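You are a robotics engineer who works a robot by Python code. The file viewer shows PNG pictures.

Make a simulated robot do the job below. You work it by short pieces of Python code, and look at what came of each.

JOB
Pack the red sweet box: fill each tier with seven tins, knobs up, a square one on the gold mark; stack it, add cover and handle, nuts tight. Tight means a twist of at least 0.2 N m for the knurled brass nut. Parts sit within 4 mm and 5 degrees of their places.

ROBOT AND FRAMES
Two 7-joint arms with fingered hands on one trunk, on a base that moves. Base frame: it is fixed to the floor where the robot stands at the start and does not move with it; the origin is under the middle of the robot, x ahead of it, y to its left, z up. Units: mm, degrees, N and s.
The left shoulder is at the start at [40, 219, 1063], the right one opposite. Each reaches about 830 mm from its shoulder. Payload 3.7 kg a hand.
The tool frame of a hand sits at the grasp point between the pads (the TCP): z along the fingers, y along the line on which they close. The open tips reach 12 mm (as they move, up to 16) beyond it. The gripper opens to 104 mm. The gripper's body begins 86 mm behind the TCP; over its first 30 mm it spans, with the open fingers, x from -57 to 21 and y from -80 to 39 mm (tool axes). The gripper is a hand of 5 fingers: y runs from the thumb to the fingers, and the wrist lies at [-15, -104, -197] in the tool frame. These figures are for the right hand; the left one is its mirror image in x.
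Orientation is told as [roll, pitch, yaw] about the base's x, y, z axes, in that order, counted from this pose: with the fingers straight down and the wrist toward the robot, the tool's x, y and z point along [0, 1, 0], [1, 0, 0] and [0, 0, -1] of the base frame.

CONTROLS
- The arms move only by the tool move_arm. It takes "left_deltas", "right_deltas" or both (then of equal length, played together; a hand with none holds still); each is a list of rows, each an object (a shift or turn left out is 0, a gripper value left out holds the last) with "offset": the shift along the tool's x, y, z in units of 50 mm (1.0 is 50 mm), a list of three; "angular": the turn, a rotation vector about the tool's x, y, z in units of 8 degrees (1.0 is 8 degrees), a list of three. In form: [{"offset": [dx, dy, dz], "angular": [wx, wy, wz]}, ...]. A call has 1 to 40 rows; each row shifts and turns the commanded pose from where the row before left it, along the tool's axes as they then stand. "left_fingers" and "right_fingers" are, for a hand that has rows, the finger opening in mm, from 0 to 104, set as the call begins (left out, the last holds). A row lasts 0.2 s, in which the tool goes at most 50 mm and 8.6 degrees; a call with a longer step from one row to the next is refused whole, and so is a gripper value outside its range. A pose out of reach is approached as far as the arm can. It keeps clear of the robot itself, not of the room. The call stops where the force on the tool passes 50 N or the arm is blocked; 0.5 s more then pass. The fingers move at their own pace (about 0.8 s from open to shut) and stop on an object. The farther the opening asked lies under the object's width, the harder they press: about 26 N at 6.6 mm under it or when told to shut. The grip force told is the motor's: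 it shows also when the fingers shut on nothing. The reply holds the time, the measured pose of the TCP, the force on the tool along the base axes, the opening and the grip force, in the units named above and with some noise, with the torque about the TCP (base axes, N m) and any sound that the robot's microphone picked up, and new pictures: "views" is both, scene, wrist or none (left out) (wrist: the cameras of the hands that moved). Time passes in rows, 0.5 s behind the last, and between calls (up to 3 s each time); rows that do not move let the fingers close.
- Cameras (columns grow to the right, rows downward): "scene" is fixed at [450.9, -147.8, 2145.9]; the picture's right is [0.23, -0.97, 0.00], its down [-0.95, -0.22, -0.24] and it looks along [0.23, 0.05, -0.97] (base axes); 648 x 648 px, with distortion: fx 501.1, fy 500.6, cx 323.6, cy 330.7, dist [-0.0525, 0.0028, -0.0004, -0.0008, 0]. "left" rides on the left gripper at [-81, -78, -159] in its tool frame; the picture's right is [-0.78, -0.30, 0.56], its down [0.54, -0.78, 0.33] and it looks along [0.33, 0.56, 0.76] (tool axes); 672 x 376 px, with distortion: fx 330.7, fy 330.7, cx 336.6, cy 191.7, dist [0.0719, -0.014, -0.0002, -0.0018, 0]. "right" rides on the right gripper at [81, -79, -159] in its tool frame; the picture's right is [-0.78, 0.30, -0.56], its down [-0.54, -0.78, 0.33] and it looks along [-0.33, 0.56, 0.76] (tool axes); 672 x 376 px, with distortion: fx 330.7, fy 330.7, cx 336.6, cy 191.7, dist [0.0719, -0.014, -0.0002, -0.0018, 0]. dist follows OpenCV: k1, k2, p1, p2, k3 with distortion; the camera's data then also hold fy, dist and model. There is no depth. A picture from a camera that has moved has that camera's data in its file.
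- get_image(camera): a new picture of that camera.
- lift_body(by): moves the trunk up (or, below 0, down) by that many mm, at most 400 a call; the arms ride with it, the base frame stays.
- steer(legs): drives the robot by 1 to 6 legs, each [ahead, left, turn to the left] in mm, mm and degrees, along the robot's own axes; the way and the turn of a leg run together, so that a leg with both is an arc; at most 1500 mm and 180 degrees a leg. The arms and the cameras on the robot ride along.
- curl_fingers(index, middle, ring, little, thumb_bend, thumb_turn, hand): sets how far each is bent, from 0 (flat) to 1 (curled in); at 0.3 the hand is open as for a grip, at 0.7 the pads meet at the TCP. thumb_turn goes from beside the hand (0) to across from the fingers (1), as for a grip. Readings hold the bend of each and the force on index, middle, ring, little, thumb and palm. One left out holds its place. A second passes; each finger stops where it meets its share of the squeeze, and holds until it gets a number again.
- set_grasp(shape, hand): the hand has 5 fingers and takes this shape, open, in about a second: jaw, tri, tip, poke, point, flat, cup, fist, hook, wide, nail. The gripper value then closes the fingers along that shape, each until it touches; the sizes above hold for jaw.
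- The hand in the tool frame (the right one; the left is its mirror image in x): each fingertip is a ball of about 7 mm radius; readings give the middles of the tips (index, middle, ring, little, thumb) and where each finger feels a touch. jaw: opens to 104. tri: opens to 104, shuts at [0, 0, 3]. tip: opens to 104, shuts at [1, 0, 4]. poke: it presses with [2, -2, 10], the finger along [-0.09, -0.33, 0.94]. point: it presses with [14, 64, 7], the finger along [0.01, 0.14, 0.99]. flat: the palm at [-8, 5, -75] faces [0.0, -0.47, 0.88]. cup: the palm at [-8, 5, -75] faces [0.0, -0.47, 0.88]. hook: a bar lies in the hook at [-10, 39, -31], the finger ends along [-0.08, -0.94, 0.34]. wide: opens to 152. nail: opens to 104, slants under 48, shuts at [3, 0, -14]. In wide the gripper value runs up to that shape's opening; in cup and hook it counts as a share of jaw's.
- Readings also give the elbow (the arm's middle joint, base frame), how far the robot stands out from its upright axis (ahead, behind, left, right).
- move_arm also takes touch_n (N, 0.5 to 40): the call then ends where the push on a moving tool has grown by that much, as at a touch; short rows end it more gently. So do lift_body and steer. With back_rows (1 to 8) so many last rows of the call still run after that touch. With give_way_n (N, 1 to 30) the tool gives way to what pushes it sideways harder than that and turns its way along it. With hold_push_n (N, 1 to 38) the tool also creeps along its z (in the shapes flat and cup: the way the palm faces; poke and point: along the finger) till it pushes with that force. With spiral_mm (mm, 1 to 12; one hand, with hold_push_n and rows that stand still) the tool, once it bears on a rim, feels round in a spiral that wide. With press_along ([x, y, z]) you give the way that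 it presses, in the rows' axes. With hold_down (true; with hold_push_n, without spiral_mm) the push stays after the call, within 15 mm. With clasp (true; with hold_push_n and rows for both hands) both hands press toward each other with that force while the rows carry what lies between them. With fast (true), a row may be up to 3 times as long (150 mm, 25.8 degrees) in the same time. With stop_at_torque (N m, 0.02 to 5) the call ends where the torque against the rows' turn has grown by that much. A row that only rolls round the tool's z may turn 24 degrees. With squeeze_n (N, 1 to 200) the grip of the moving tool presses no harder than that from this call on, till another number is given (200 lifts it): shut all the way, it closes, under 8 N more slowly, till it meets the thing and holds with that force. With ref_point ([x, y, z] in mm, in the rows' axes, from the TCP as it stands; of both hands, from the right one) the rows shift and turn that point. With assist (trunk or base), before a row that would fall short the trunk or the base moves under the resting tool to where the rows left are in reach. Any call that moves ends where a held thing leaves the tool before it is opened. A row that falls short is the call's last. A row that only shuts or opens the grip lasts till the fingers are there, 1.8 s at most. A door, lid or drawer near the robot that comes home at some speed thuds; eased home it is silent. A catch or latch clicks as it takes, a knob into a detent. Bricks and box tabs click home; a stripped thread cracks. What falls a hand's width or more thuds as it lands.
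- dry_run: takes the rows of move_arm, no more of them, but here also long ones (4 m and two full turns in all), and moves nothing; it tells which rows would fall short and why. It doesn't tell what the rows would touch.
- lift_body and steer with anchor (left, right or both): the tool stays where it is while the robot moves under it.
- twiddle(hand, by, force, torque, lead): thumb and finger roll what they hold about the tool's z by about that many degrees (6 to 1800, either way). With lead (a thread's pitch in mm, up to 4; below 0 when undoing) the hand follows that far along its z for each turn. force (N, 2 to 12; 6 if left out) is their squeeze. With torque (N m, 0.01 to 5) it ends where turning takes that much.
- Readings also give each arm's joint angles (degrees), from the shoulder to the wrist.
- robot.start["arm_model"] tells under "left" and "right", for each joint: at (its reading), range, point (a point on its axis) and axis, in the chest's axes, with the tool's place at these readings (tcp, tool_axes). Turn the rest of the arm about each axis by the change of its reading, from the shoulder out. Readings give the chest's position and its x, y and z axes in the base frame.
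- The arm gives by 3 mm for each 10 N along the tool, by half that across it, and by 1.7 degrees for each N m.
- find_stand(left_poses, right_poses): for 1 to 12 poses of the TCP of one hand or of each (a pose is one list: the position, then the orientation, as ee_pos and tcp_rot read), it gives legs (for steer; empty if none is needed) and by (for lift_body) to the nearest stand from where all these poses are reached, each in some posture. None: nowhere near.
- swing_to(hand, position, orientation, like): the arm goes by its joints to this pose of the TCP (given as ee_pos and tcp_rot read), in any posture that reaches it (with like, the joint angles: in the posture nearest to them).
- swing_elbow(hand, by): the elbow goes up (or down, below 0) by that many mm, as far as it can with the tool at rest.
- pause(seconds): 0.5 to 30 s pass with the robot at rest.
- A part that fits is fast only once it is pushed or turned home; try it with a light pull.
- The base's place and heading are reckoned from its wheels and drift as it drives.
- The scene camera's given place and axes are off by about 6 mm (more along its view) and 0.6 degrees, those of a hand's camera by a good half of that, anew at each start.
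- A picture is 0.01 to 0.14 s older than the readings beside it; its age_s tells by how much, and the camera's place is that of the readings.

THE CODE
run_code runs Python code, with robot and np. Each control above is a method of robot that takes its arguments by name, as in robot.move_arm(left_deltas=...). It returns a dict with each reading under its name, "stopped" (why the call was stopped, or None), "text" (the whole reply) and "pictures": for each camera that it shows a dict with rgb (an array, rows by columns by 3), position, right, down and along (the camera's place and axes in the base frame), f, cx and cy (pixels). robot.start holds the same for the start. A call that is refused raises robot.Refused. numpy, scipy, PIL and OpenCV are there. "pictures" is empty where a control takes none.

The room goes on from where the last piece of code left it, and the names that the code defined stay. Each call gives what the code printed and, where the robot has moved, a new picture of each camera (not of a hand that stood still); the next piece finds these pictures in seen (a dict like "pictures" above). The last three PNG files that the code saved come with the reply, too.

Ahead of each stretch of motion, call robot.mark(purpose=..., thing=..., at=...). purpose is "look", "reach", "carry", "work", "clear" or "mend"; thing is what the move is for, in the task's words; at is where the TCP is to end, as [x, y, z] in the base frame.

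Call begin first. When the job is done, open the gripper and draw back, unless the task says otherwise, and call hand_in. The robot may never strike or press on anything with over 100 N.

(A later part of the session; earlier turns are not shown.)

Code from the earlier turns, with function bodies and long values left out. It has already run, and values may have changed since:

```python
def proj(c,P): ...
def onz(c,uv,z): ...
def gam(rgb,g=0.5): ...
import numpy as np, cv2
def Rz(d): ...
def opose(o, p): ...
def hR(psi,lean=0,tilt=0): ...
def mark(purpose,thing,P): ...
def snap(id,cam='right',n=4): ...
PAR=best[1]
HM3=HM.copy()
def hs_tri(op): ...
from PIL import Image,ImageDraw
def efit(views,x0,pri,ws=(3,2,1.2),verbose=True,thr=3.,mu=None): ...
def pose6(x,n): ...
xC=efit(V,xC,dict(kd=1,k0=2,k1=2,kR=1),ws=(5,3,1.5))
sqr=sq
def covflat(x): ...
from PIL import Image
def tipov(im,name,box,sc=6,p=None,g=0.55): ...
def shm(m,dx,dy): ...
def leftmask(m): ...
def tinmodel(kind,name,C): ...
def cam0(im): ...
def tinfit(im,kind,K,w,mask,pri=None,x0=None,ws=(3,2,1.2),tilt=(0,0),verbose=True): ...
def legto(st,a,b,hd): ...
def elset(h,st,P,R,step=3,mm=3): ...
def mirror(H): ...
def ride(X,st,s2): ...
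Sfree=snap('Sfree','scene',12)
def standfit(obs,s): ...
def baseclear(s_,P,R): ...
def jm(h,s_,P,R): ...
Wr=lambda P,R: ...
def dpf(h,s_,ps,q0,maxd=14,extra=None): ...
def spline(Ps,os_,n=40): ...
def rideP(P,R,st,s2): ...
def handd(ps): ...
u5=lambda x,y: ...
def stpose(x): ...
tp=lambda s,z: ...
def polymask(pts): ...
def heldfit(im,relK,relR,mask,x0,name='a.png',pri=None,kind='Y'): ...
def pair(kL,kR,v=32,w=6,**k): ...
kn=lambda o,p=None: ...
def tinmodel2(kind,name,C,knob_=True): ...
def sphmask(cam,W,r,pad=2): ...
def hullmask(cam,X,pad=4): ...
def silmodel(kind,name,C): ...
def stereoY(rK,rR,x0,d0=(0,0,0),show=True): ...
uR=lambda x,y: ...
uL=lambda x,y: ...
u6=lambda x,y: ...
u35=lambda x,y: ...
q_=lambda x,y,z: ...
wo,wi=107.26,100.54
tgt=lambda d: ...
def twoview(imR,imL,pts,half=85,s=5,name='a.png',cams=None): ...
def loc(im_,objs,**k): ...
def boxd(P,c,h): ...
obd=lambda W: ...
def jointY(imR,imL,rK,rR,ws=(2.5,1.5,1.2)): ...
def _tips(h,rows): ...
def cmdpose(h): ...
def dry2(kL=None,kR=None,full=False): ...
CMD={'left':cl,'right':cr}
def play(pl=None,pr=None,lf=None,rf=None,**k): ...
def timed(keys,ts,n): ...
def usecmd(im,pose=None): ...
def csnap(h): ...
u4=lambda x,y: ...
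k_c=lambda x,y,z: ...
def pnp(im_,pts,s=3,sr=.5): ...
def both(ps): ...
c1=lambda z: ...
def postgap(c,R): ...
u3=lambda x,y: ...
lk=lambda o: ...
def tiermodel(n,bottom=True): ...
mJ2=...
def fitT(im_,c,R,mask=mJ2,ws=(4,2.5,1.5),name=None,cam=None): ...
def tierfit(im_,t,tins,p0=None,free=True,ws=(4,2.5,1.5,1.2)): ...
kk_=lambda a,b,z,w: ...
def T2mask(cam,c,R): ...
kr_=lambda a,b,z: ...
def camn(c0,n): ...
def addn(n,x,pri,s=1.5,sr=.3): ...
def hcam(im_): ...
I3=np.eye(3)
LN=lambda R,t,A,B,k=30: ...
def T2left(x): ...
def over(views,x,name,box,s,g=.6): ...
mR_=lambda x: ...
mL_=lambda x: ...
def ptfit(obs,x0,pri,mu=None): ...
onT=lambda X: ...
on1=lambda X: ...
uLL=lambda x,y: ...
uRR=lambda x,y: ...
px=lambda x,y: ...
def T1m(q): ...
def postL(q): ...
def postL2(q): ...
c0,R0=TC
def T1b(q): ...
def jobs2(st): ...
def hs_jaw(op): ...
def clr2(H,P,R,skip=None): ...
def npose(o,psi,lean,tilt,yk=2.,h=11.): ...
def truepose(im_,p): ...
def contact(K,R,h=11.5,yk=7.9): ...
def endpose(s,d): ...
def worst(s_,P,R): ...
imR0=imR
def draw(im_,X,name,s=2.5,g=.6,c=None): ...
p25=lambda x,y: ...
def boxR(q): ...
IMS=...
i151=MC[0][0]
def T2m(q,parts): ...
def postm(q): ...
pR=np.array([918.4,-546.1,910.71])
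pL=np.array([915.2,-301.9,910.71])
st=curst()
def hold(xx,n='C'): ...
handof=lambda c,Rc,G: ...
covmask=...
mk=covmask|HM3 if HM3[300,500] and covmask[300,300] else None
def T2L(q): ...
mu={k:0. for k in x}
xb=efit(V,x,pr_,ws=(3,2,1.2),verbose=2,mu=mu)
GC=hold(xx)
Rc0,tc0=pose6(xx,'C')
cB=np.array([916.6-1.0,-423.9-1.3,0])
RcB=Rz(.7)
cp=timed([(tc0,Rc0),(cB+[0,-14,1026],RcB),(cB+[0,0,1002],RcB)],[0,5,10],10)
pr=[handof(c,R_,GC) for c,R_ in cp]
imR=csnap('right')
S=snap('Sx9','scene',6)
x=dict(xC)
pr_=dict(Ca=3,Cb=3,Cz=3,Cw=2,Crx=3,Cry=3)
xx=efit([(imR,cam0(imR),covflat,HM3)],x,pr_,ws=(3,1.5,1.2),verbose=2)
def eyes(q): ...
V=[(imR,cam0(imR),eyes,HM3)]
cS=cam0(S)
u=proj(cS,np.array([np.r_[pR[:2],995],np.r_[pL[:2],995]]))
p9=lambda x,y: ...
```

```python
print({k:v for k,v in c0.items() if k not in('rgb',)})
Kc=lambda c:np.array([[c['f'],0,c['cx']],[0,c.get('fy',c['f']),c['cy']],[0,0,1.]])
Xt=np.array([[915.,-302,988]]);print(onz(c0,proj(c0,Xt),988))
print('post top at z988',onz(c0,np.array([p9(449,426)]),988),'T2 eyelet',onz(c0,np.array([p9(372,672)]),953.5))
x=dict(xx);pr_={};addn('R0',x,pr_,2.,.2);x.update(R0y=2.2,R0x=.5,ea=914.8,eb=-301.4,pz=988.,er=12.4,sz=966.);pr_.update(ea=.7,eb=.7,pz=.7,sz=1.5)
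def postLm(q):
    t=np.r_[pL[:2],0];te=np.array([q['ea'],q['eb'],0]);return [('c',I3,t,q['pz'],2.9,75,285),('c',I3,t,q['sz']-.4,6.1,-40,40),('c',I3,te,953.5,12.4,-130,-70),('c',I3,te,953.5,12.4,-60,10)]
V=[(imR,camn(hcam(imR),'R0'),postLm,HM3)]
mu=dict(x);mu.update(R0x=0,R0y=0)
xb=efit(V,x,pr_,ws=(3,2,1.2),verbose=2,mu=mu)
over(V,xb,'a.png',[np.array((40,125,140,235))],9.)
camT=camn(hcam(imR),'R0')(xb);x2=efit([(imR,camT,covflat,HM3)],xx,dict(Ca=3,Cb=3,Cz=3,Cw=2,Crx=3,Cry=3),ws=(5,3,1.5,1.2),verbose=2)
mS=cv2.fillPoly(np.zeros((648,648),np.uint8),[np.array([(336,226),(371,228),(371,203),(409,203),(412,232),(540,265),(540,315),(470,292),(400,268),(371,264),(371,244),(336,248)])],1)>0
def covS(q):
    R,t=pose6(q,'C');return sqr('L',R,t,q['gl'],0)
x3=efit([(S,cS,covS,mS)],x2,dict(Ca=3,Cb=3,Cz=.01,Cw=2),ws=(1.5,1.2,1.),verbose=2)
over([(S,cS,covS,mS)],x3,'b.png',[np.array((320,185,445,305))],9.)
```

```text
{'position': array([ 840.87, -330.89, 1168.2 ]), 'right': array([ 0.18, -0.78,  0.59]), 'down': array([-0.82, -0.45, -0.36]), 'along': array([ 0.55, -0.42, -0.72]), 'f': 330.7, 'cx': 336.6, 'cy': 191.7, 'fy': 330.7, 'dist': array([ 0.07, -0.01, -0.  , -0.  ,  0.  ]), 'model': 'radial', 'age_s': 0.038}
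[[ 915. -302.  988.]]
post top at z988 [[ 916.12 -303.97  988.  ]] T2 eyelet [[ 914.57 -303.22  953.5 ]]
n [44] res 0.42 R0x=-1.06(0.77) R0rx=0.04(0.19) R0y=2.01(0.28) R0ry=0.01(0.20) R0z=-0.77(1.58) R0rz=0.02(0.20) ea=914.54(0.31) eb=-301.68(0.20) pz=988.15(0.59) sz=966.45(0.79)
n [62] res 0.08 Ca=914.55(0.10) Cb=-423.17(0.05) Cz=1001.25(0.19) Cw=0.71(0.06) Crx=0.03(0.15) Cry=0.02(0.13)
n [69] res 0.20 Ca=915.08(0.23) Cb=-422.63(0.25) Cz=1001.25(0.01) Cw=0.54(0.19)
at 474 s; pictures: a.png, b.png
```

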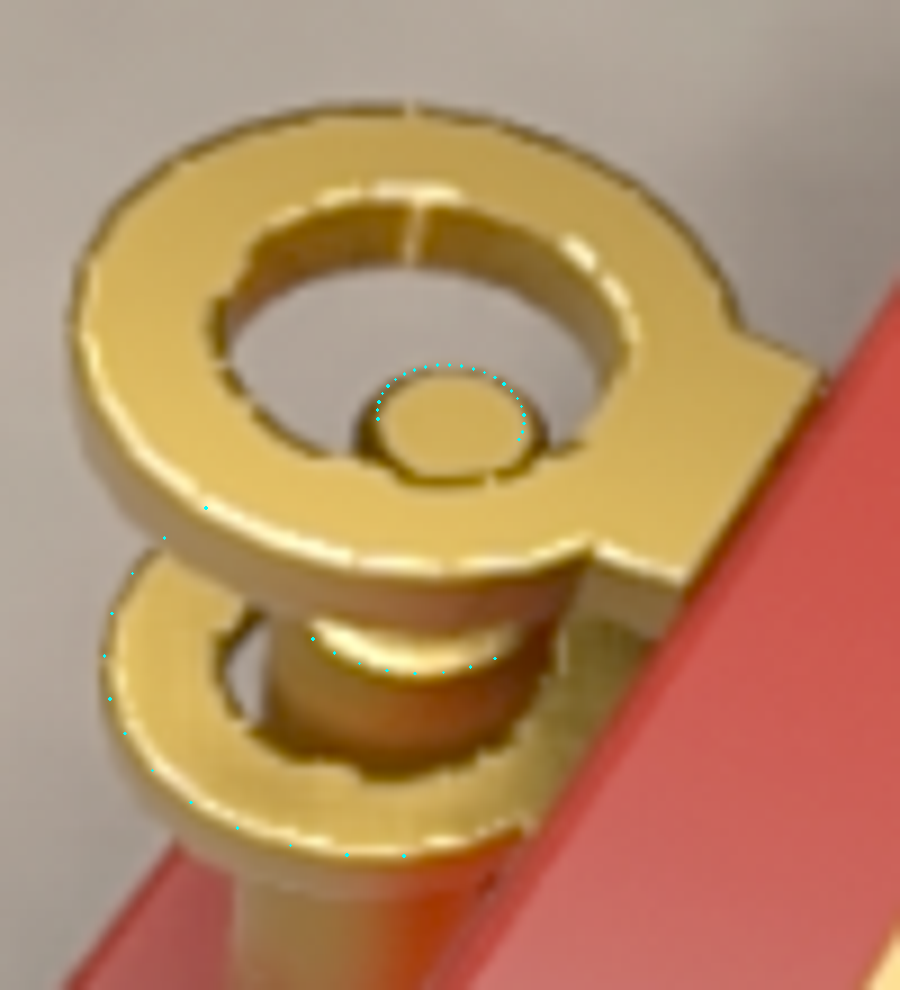

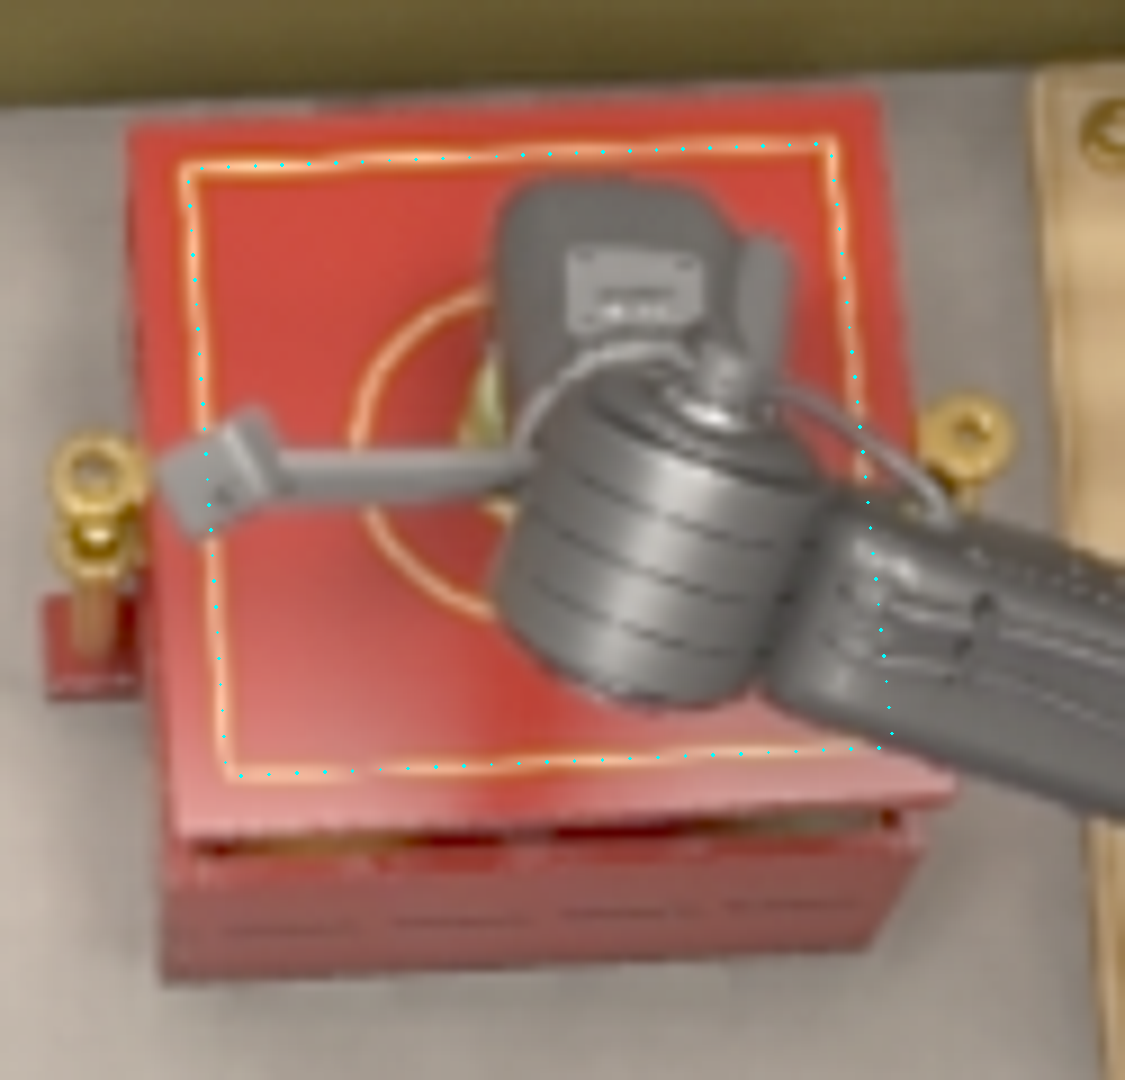

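```python
P0,R0=CMD['right'];sh=np.array([1.8,-1.0,0])
dz=np.cumsum([0,1,1.5,2,2,2,2.5,3,3,3,3,3,2.5,2,2,1.5,1.5,1.5,1.5]);print(dz[-1])
pr=[(P0+sh*min(1,i/2)-[0,0,d],R0) for i,d in enumerate(dz)]
r=play(None,pr,touch_n=2.2)
print('lowered',P0[2]-CMD['right'][0][2])
imR=csnap('right');S=snap('Sx10','scene',6)
x=dict(xx);x.update(Ca=xx['Ca']+1.8,Cb=xx['Cb']-1,Cz=xx['Cz']-(P0[2]-CMD['right'][0][2]))
x4=efit([(imR,cam0(imR),covflat,HM3)],x,dict(Ca=3,Cb=3,Cz=3,Cw=2,Crx=3,Cry=3),ws=(4,3,1.5,1.2),verbose=2)
Image.fromarray(gam(imR['c']['rgb'],.6)).resize((1680,940),Image.BICUBIC).save('a.png')
Image.fromarray(gam(S['c']['rgb'],.7)).crop((315,185,445,305)).resize((1170,1080),Image.BICUBIC).save('b.png')
```

```text
38.5
R t=478.6 P [ 914.9  -426.08  981.3 ] ylt [-6.64 -1.4  -2.8 ] F [-0.7, -1.0, -1.7] M [0.0, 0.02, 0.03] open 10.1 grip 15.9 [6.7, 12.1, 0.0, 0.1, 16.0, 0.0] q [79, 64, -75, 102, 47, -89, 77] elb [ 694. -695. 1141.]
  STOP: stopped in row 18 (right hand): the force on the tool changed by as much as was asked; the commanded pose now lies on the row's line, as far along as the tool got
    right meas-cmd [-1.9  0.8  1.6] cmd-goal [ 0.3  -0.42  3.45]
lowered 35.046910576599316
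n [62] res 0.09 Ca=917.76(0.10) Cb=-426.61(0.05) Cz=967.07(0.19) Cw=0.62(0.06) Crx=-0.09(0.15) Cry=-0.06(0.13)
at 479 s; pictures: scene, right, a.png, b.png
```

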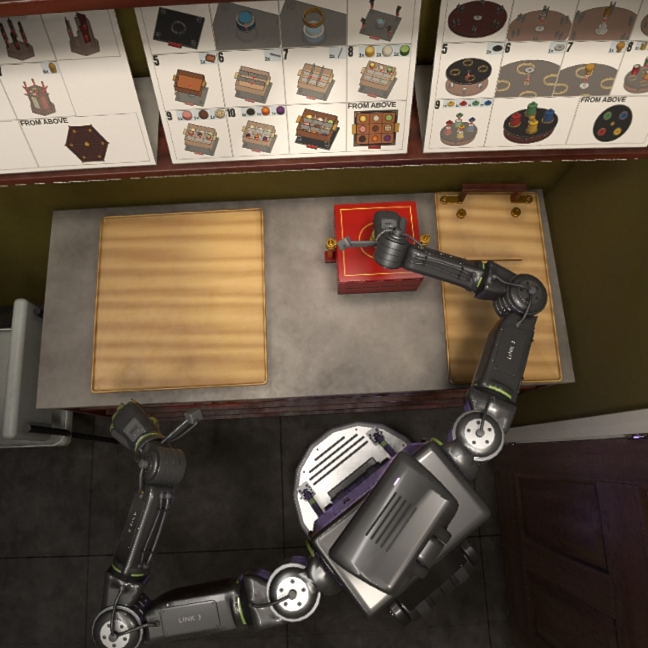

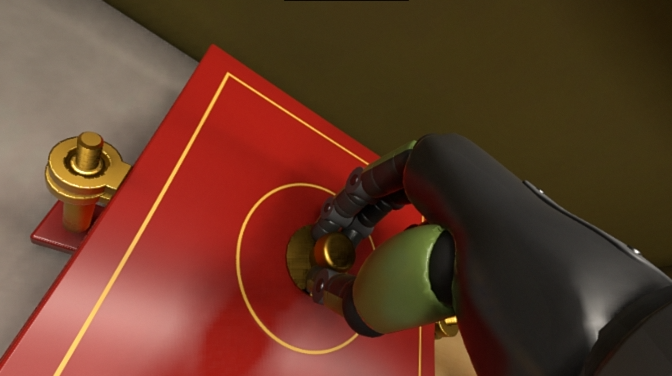

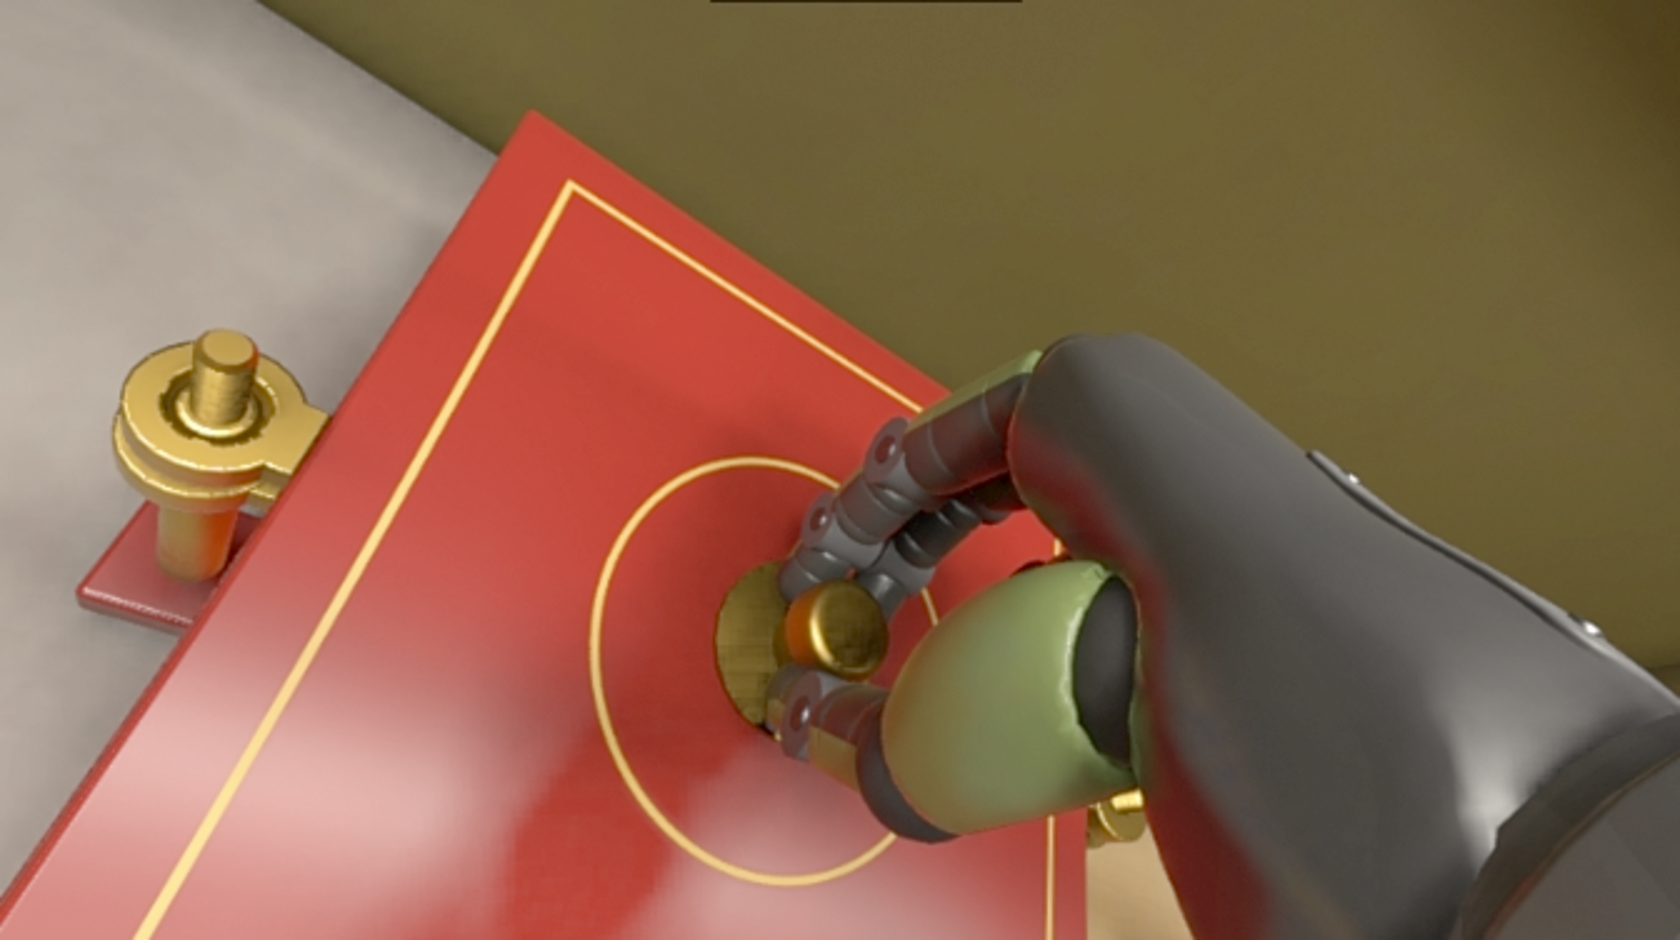

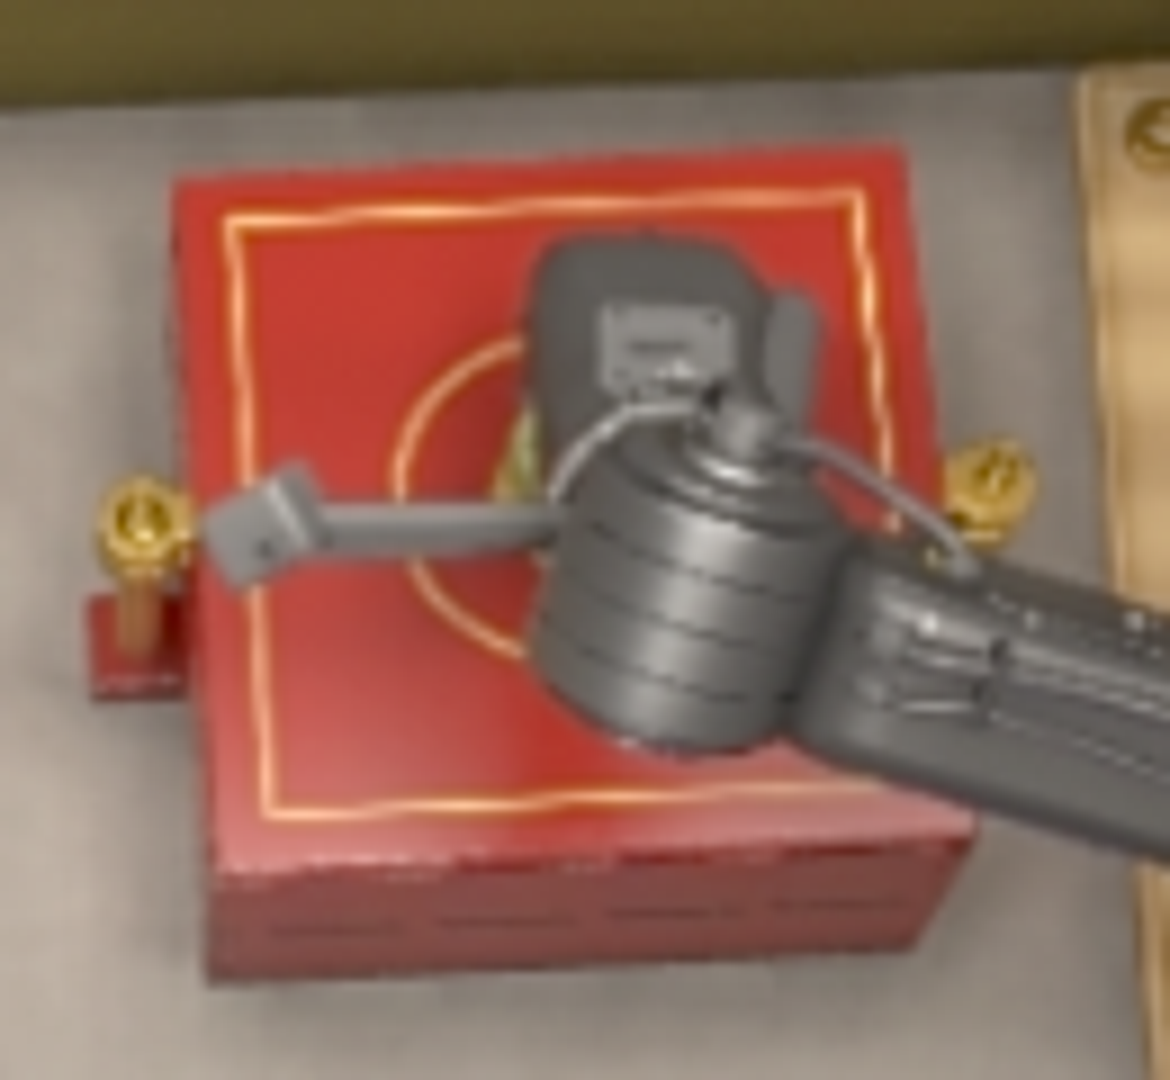

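```python
P0,R0=CMD['right']
mark('work','cover',P0-[0,0,4])
r=play(None,[(P0-[0,0,d],R0) for d in(0,1.2,2.4,3.6,4.8,6)],touch_n=8)
imR=csnap('right')
Image.fromarray(gam(imR['c']['rgb'],.6)).crop((20,110,160,260)).resize((980,1050),Image.BICUBIC).save('c.png')
print([k for k in IMS if k[1:].isdigit() and int(k[1:])>150])
i154=IMS['R154'];i153=IMS['R153']
Image.fromarray(gam(i154['c']['rgb'],.55)).crop((190,0,490,160)).resize((1650,880),Image.BICUBIC).save('a.png')
Image.fromarray(gam(i153['c']['rgb'],.55)).crop((220,40,430,170)).resize((1680,1040),Image.BICUBIC).save('b.png')
```

```text
R t=480.4 P [ 915.03 -425.6   981.2 ] ylt [-6.64 -1.2  -3.1 ] F [-0.4, 1.1, 0.2] M [0.02, -0.1, 0.03] open 10.6 grip 15.7 [5.2, 14.7, 0.0, 0.1, 14.7, 0.1] q [79, 64, -75, 102, 47, -88, 77] elb [ 695. -698. 1143.]
  STOP: stopped in row 5 (right hand): the force on the tool changed by as much as was asked; the commanded pose now lies on the row's line, as far along as the tool got
    right meas-cmd [-1.67  1.25  2.3 ] cmd-goal [-0.1   0.03  5.2 ]
['R151', 'R152', 'R153', 'R154', 'R155', 'R156', 'R157', 'R158', 'R159']
at 480 s; pictures: scene, c.png, a.png, b.png
```

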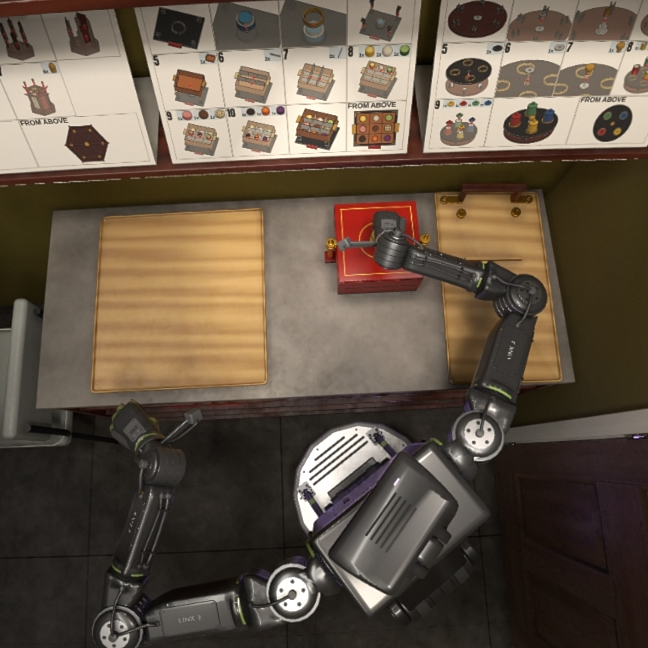

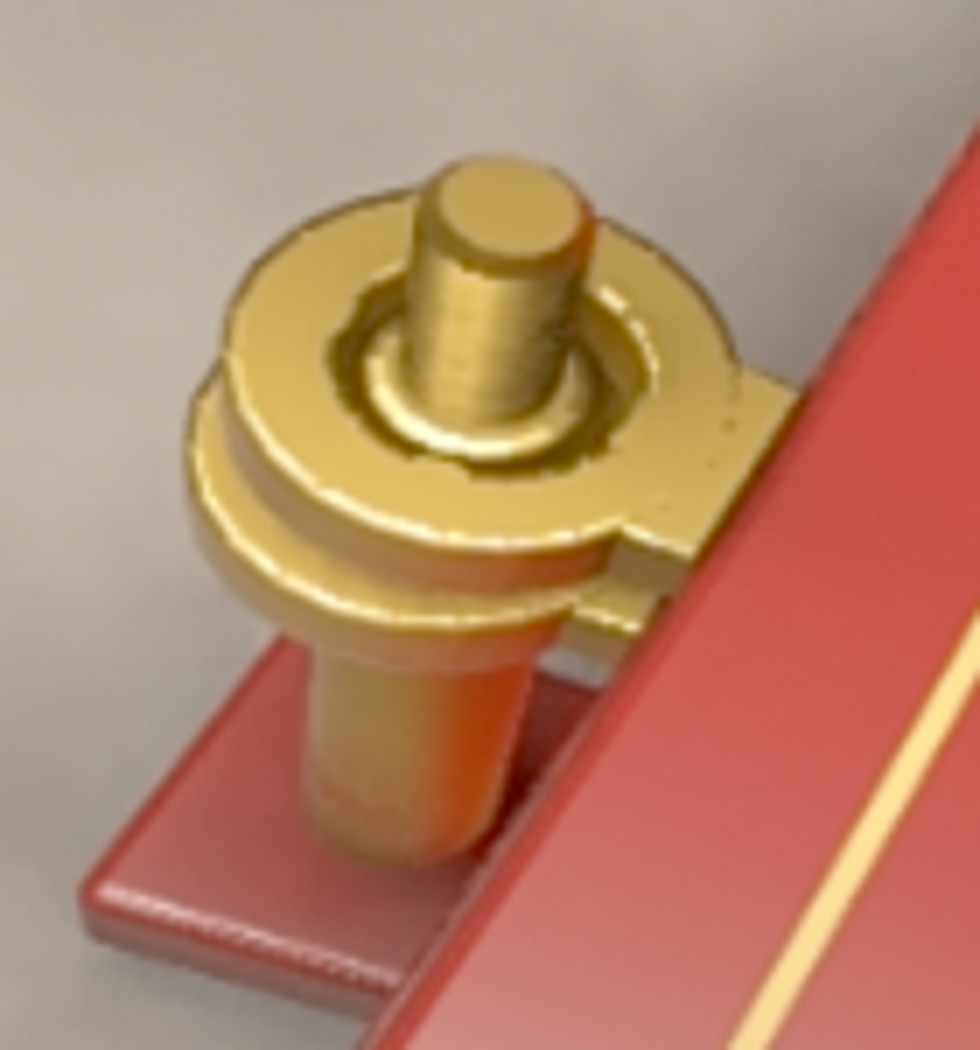

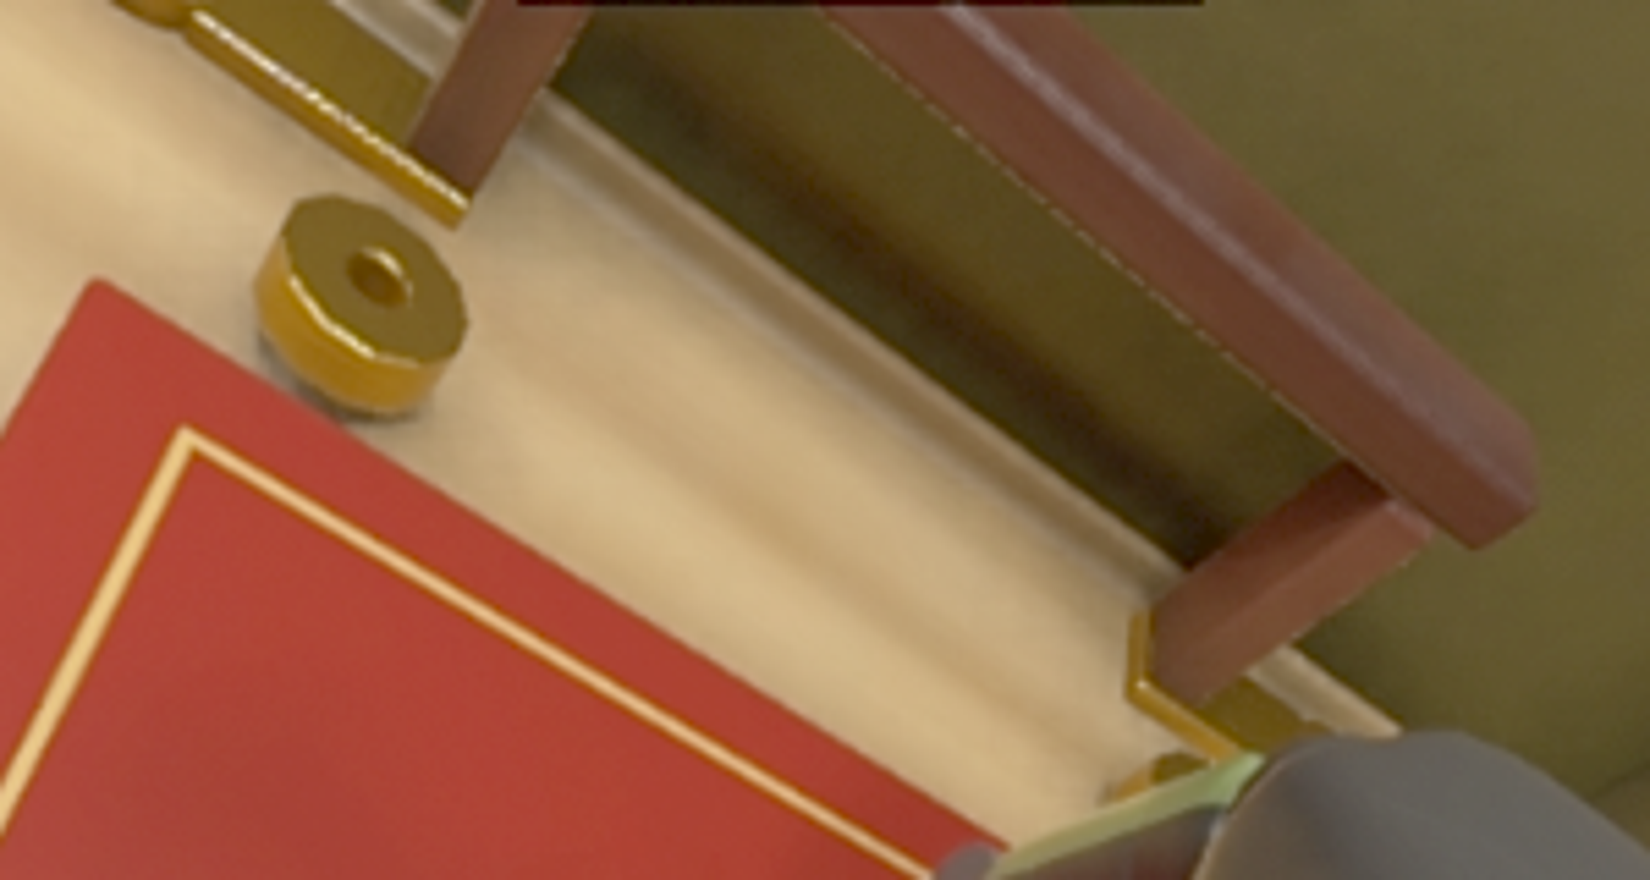

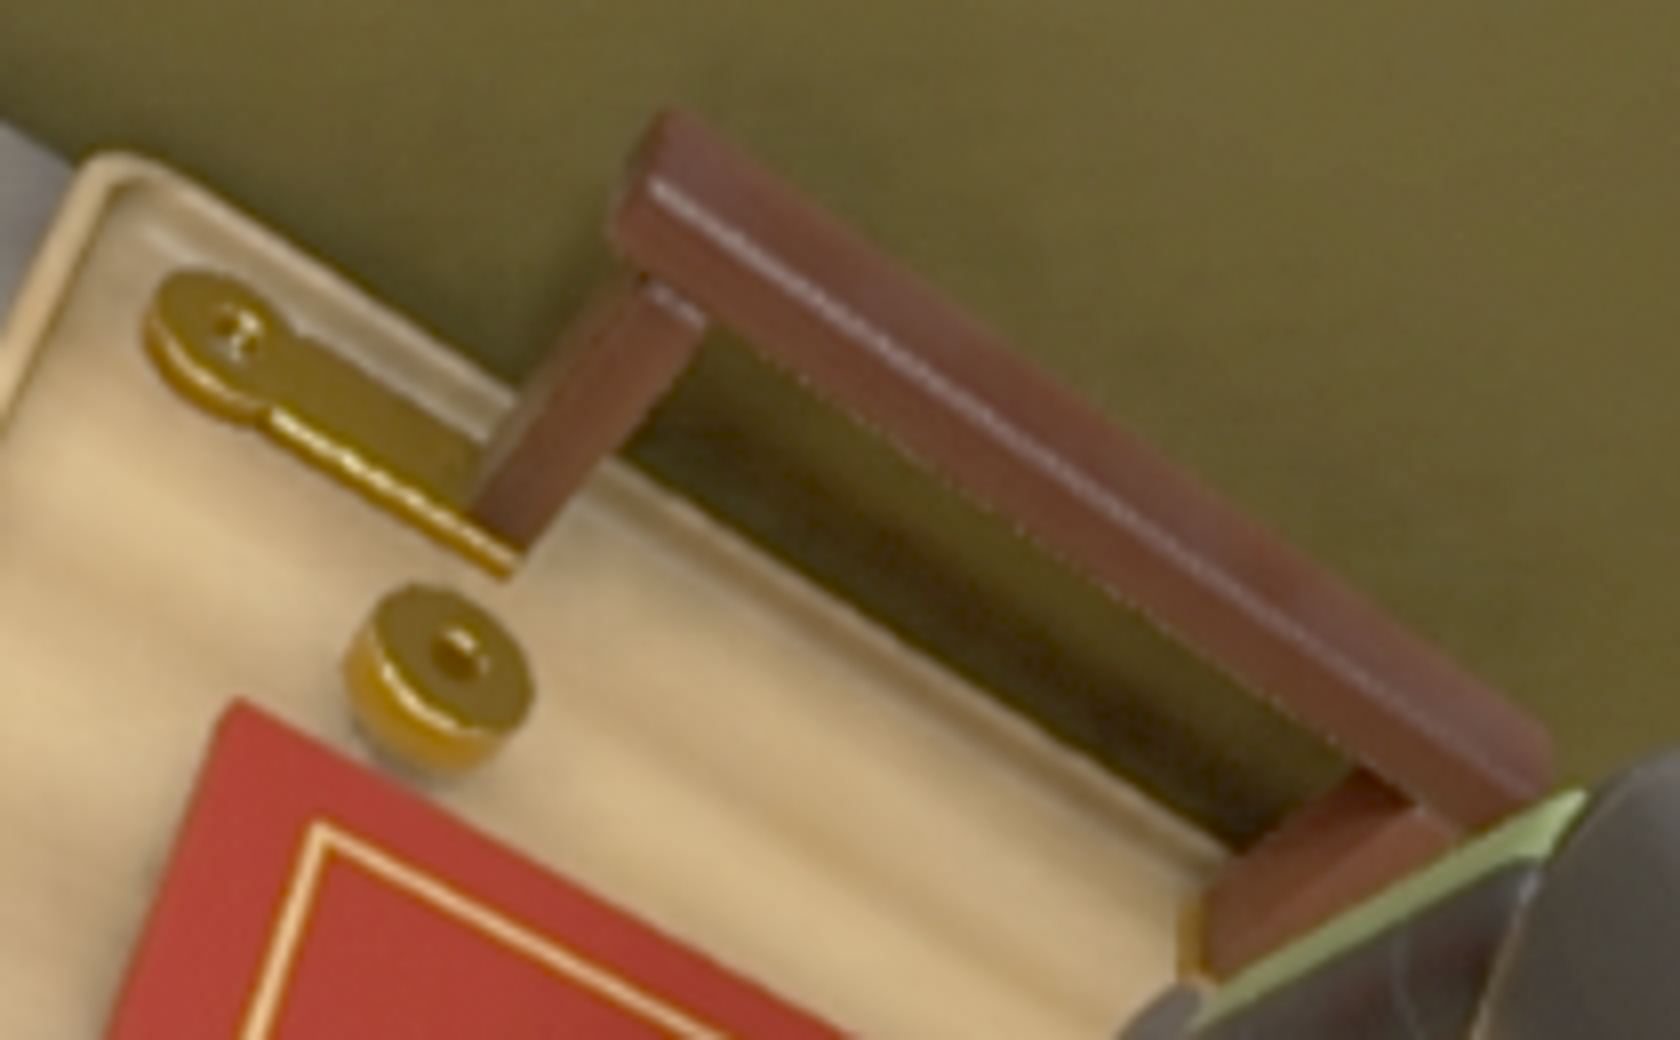

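```python
def onH(f): return lambda q:pose6(q,'H')[1]+pose6(q,'H')[0]@np.array(f(q),float)
x=dict(xC);x.update(Ha=1076,Hb=-755.7,Hz=867,Hw=-1,hw=9.5,hl=89,ht=74,hb=59,fw=9,fy=64,ft=5,ey=122.1,er=12.5,lw=7,l0=66,l1=79,na=1029.9,nb=-675.4,nz=880,nr=13.5)
pr_={}
for n in('R0','R1','R2'): addn(n,x,pr_,1.5,.2)
c3=camn(hcam(i153),'R0');c4=camn(hcam(i154),'R1');c2=camn(hcam(imR0),'R2')
x=efit([(i153,c3,covflat,mJ2),(i154,c4,covflat,HM3),(imR0,c2,covflat,mJ2)],x,pr_,ws=(4,2,1.2))
a_=lambda u,v:np.array([220+u/8-.5,40+v/8-.5]);b_=lambda u,v:np.array([190+u/5.5-.5,v/5.5-.5])
obs=[(c3,onH(lambda q:(q['hw'],q['hl'],q['ht'])),a_(672,104),.7),(c3,onH(lambda q:(-q['hw'],q['hl'],q['ht'])),a_(646,178),.7),(c3,onH(lambda q:(-q['hw'],q['hl'],q['hb'])),a_(606,242),.7),(c3,onH(lambda q:(q['hw'],-q['hl'],q['ht'])),a_(1555,738),.7),
(c3,onH(lambda q:(-q['fw'],q['fy'],0)),a_(510,578),.5),(c3,onH(lambda q:(-q['fw'],q['fy'],q['ft'])),a_(522,555),.5),(c3,onH(lambda q:(0,q['ey'],q['ft'])),a_(238,335),.5),(c3,onH(lambda q:(-q['fw'],-q['fy'],q['ft'])),a_(1192,980),.5),
(c4,onH(lambda q:(q['hw'],-q['hl'],q['ht'])),b_(1535,425),.7),(c4,onH(lambda q:(-q['hw'],-q['hl'],q['ht'])),b_(1538,505),.7),(c4,onH(lambda q:(-q['hw'],-q['hl'],q['hb'])),b_(1477,550),.7),
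(c4,onH(lambda q:(-q['fw'],q['fy'],0)),b_(456,228),.5),(c4,onH(lambda q:(-q['fw'],q['fy'],q['ft'])),b_(466,207),.5),(c4,onH(lambda q:(-q['fw'],-q['fy'],q['ft'])),b_(1140,685),.5),(c4,onH(lambda q:(-q['fw'],-q['fy'],0)),b_(1128,697),.7),(c4,onH(lambda q:(q['fw'],-q['fy'],q['ft'])),b_(1143,612),.7),
(c3,lambda q:np.array([q['na'],q['nb'],q['nz']]),a_(458,653),.5),(c4,lambda q:np.array([q['na'],q['nb'],q['nz']]),b_(378,277),.5)]
prH=dict(Ha=4,Hb=4,Hz=.5,Hw=2,hw=3,hl=3,ht=3,hb=3,fw=3,fy=5,ft=1,ey=.3,na=3,nb=3,nz=3)
xH=ptfit(obs,x,prH)
def handle(q):
    R,t=pose6(q,'H');L=lambda A,B,k=30:('l',R,t,A,B,k);hw,hl,ht,hb,fw,fy,ft,ey,lw,l0,l1=[q[k] for k in 'hw hl ht hb fw fy ft ey lw l0 l1'.split()]
    o=[L((hw-.4,hl-5,ht-.4),(hw-.4,-hl+5,ht-.4),40),L((-hw+.4,l0-4,hb+.4),(-hw+.4,-l0+4,hb+.4),40),L((-fw,fy+2,0),(-fw,ey-13,0),12),L((fw,l1+22,ft),(fw,ey-11,ft),5),('c',R,t+R@[0,ey,0],ft,q['er'],140,280),('c',R,t+R@[0,ey,0],0,q['er'],-70,0)]
    o+=[L((-lw,l0,ft+6),(-lw,l0,hb-8),10),L((-lw,-l1,ft+12),(-lw,-l1,hb-8),10),L((lw,-l0,ft+6),(lw,-l0,hb-22),8)]
    return o
def nutm(q,n='n'):
    t=np.array([q[n+'a'],q[n+'b'],0]);return [('c',I3,t,q[n+'z'],q['nr'],100,260),('c',I3,t,q.get('n0',867),q['nr'],-75,75)]
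V=[(i153,c3,lambda q:handle(q)+nutm(q),mJ2),(i154,c4,lambda q:handle(q)+nutm(q),HM3),(imR0,c2,lambda q:handle(q)+nutm(q),mJ2)]
prH.update(lw=2,l0=3,l1=3,er=1,nr=1);prH.pop('hl');prH.pop('fy')
xH=efit(V,xH,prH,ws=(2.5,1.5,1.2),verbose=2)
over(V[:1],xH,'a.png',[np.array((220,40,430,170))],7.5);over(V[1:2],xH,'b.png',[np.array((190,0,490,160))],5.3)
```

```text
n [84, 63, 79] res 0.10 
res [ 0.4 -0.7  1.4 -0.3  0.5 -0.7 -0.9 -0.7 -0.7  0.3 -0.5  2.1 -1.2  0.4 -0.  -1.1 -0.4  1.5  0.6  0.8 -0.6  0.6 -0.2 -0.8  0.6 -0.3  0.6 -0.4 -0.6 -0.4  1.  -0.7 -0.3  0.6  0.1 -0.3] {'Ha': 1076.29, 'Hb': -757.14, 'Hz': 866.89, 'Hw': -1.44, 'hw': 9.44, 'hl': 88.75, 'ht': 74.4, 'hb': 62.28, 'fw': 9.87, 'fy': 70.37, 'ft': 4.15, 'ey': 121.96, 'na': 1031.49, 'nb': -677.3, 'nz': 881.02}
n [164, 123, 168] res 0.26 Ha=1076.22(0.40) Hb=-757.08(0.29) Hz=866.41(0.33) Hw=-1.21(0.10) hw=10.72(0.49) ht=75.28(0.39) hb=61.26(0.39) fw=10.48(0.35) ft=4.80(0.52) ey=121.75(0.24) na=1031.20(0.29) nb=-677.53(0.11) nz=880.75(0.43) lw=9.68(0.94) l0=69.96(0.42) l1=82.40(0.90) er=12.30(0.31) nr=12.67(0.19)
at 480 s; pictures: a.png, b.png
```

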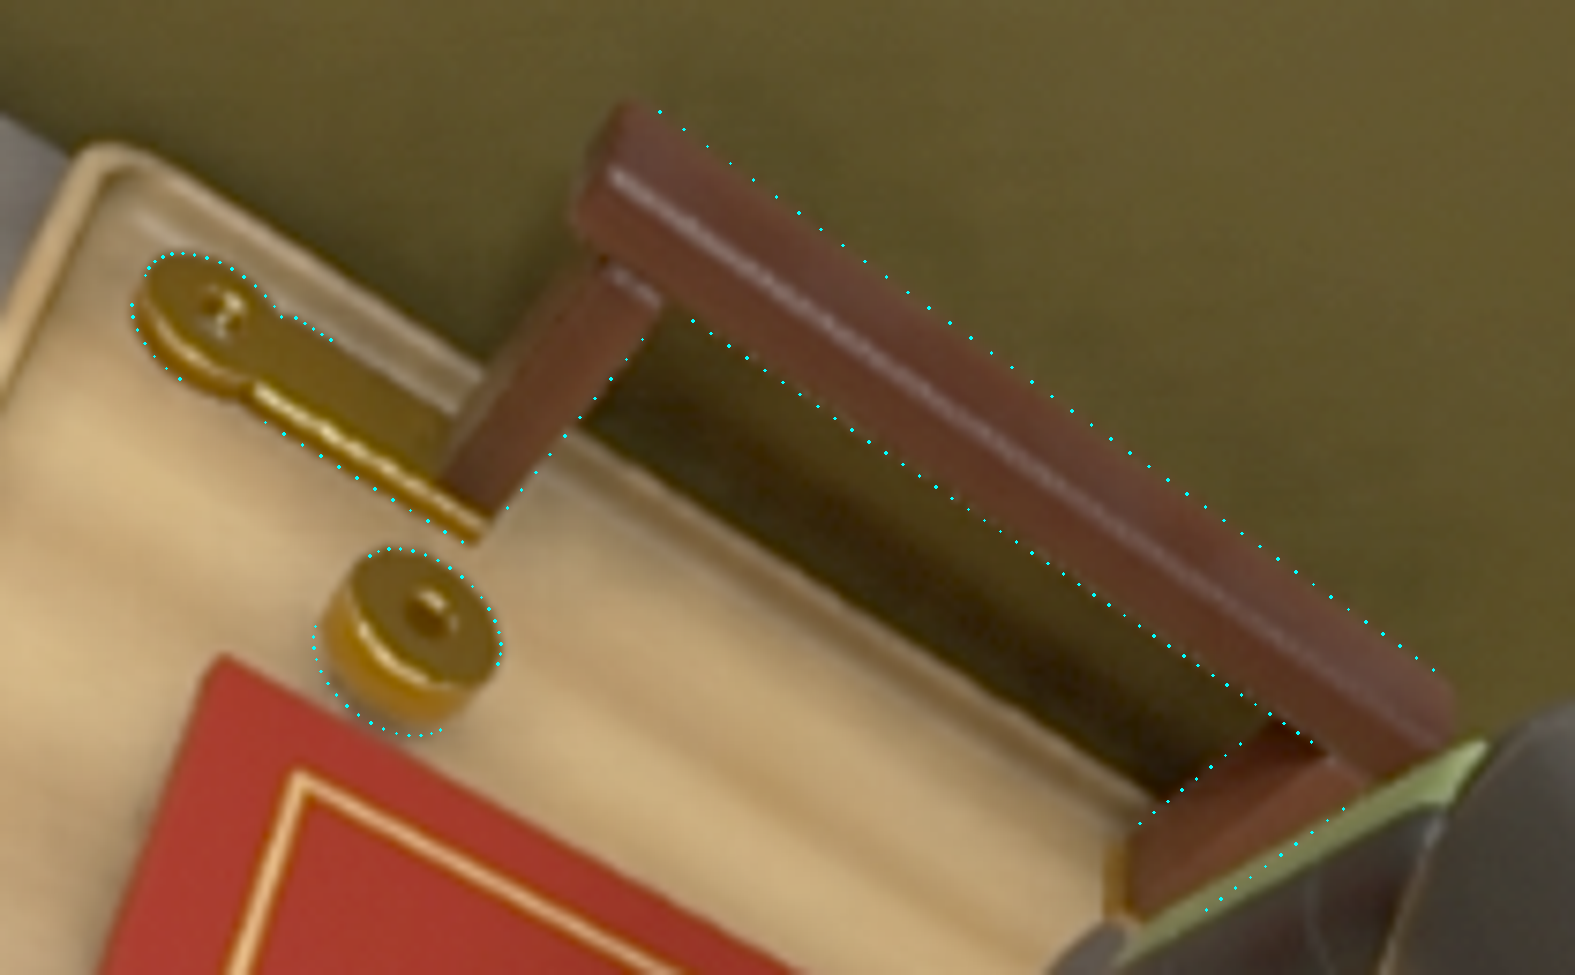

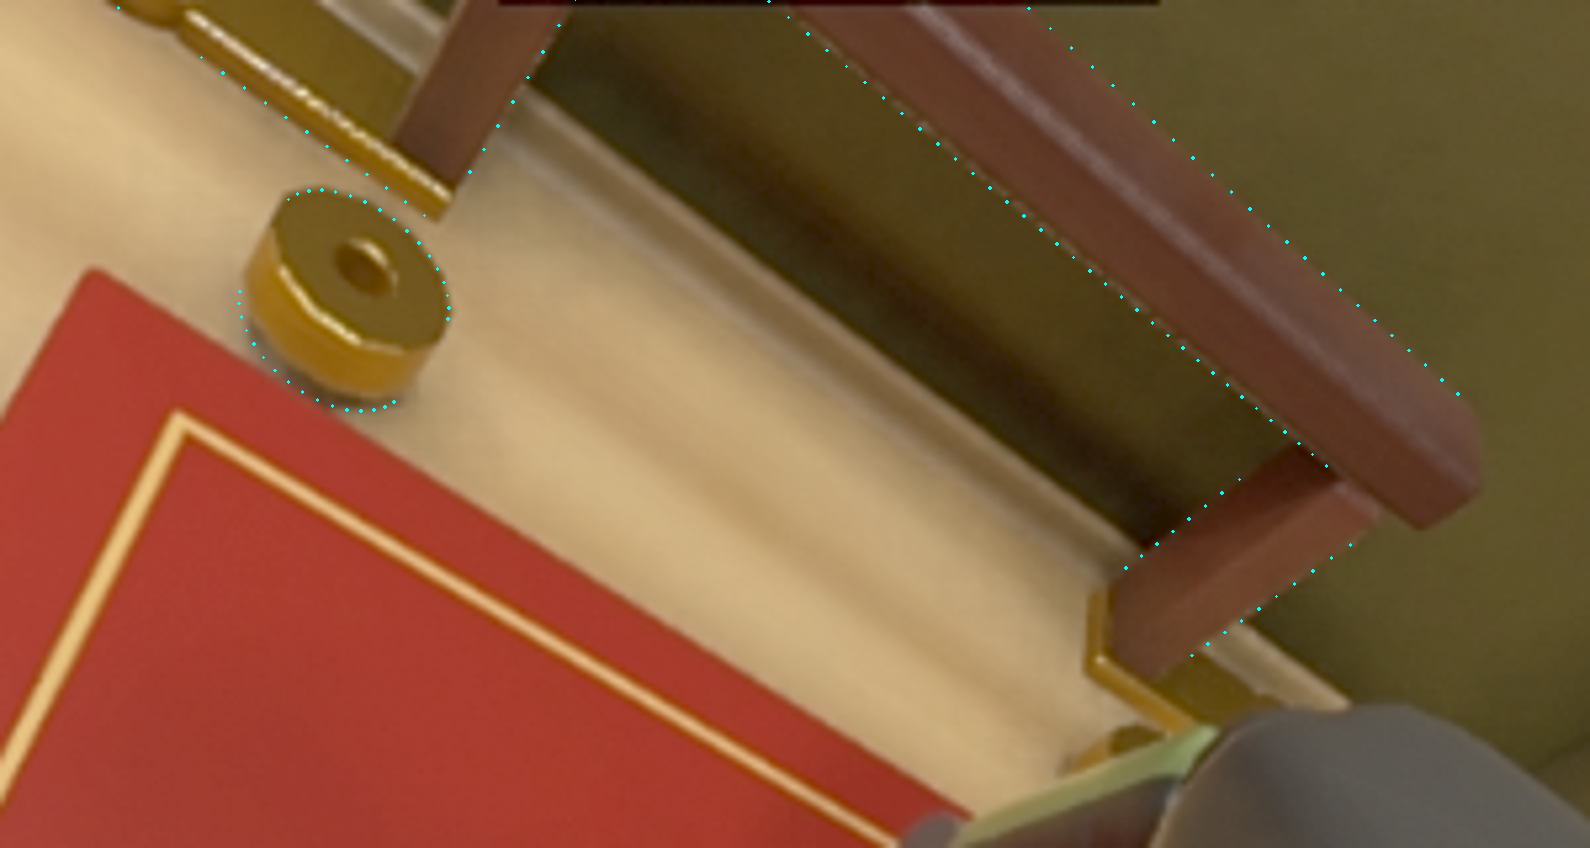

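```python
RH,tH=pose6(xH,'H')
def hpose(tl,op=32,dz=0,da=0,ln=0):
    R=hR(xH['Hw'],ln,tl);y=op/2+7;th=np.array([0,-y,3.3]);fi=np.array([0,y,3.9]);P=tH+np.array([da,0,0])-R@((th+fi)/2)
    P[2]=tH[2]+xH['hb']-1+dz-(R@th)[2];return P,R
for tl in(-10,-13,-16,-20):
    for op in(30,34):
        P,R=hpose(tl,op);H=hs_tri(op);W=H[:,:3]@R.T+P;d=boxd((W-tH)@RH,(0,0,68.3),np.array((10.5,89,7)))-H[:,3]
        print(tl,op,P,'wall',(1114-W[:,0]-H[:,3]).min().round(1),'bar',d.min().round(1),'finger z rel top',((P+R@[0,17.5,3.9])[2]-941.6).round(1),'thumb',((P+R@[0,-17.5,3.3])[2]-927.7).round(1),np.round(worst(st,P,R)))
# back wall check: table/wall junction in the last picture
print(onz(cam0(imR),np.array([(258/2.5,2/2.5),(495/2.5,155/2.5)]),863))
```

```text
-10 30 [1075.59 -757.07  933.74] wall -0.9 bar 3.7 finger z rel top -8.7 thumb -0.2 [  33. -770.]
-10 34 [1075.59 -757.07  934.09] wall -1.9 bar 5.6 finger z rel top -8.3 thumb 0.1 [  33. -770.]
-13 30 [1075.41 -757.06  934.83] wall 1.6 bar 3.2 finger z rel top -6.6 thumb -0.0 [  41. -779.]
-13 34 [1075.41 -757.06  935.28] wall 0.6 bar 5.1 finger z rel top -6.2 thumb 0.4 [  41. -779.]
-16 30 [1075.23 -757.06  935.91] wall 4.2 bar 2.8 finger z rel top -4.6 thumb 0.2 [  48. -787.]
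-16 34 [1075.23 -757.06  936.46] wall 3.2 bar 4.8 finger z rel top -4.1 thumb 0.8 [  48. -787.]
-20 30 [1074.99 -757.05  937.29] wall 7.8 bar 2.8 finger z rel top -2.0 thumb 0.5 [  57. -795.]
-20 34 [1074.99 -757.05  937.98] wall 6.8 bar 4.7 finger z rel top -1.3 thumb 1.2 [  57. -795.]
[[1100.2  -229.02  863.  ]
 [1100.85 -308.75  863.  ]]
at 480 s; pictures: none, as the robot has not moved
```

```python
ims=[i153,IMS['R154'],IMS['R156'],imR,i151,IMS['R142']]
T=[]
for im_ in ims:
    a=Image.fromarray(gam(im_['c']['rgb'],.45)).resize((840,470),Image.BICUBIC);d=ImageDraw.Draw(a);c_=cam0(im_)
    for A_,col in((1114,(0,255,255)),(1100,(255,0,255))):
        X=np.array([[A_,-960,z] for z in np.arange(500,1330,25.)]);ok=((X-c_['position'])@c_['along'])>50
        for q in (proj(c_,X[ok])+.5)*1.25: d.ellipse([q[0]-1,q[1]-1,q[0]+1,q[1]+1],fill=col)
    T.append(a)
o=Image.new('RGB',(1680,1410))
for i,a in enumerate(T): o.paste(a,((i%2)*840,(i//2)*470))
o.save('a.png')
a=Image.fromarray(gam(Sfree['c']['rgb'],.5)).crop((0,150,648,450)).resize((1620,750),Image.BICUBIC);d=ImageDraw.Draw(a)
for A_,col in((1114,(0,255,255)),(1100,(255,0,255))):
    for q in (proj(cam0(Sfree),np.array([[A_,b,0] for b in np.arange(400,1300,40.)]))+.5-[0,150])*2.5: d.ellipse([q[0]-1,q[1]-1,q[0]+1,q[1]+1],fill=col)
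a.save('b.png')
```

```text
at 480 s; pictures: a.png, b.png
```

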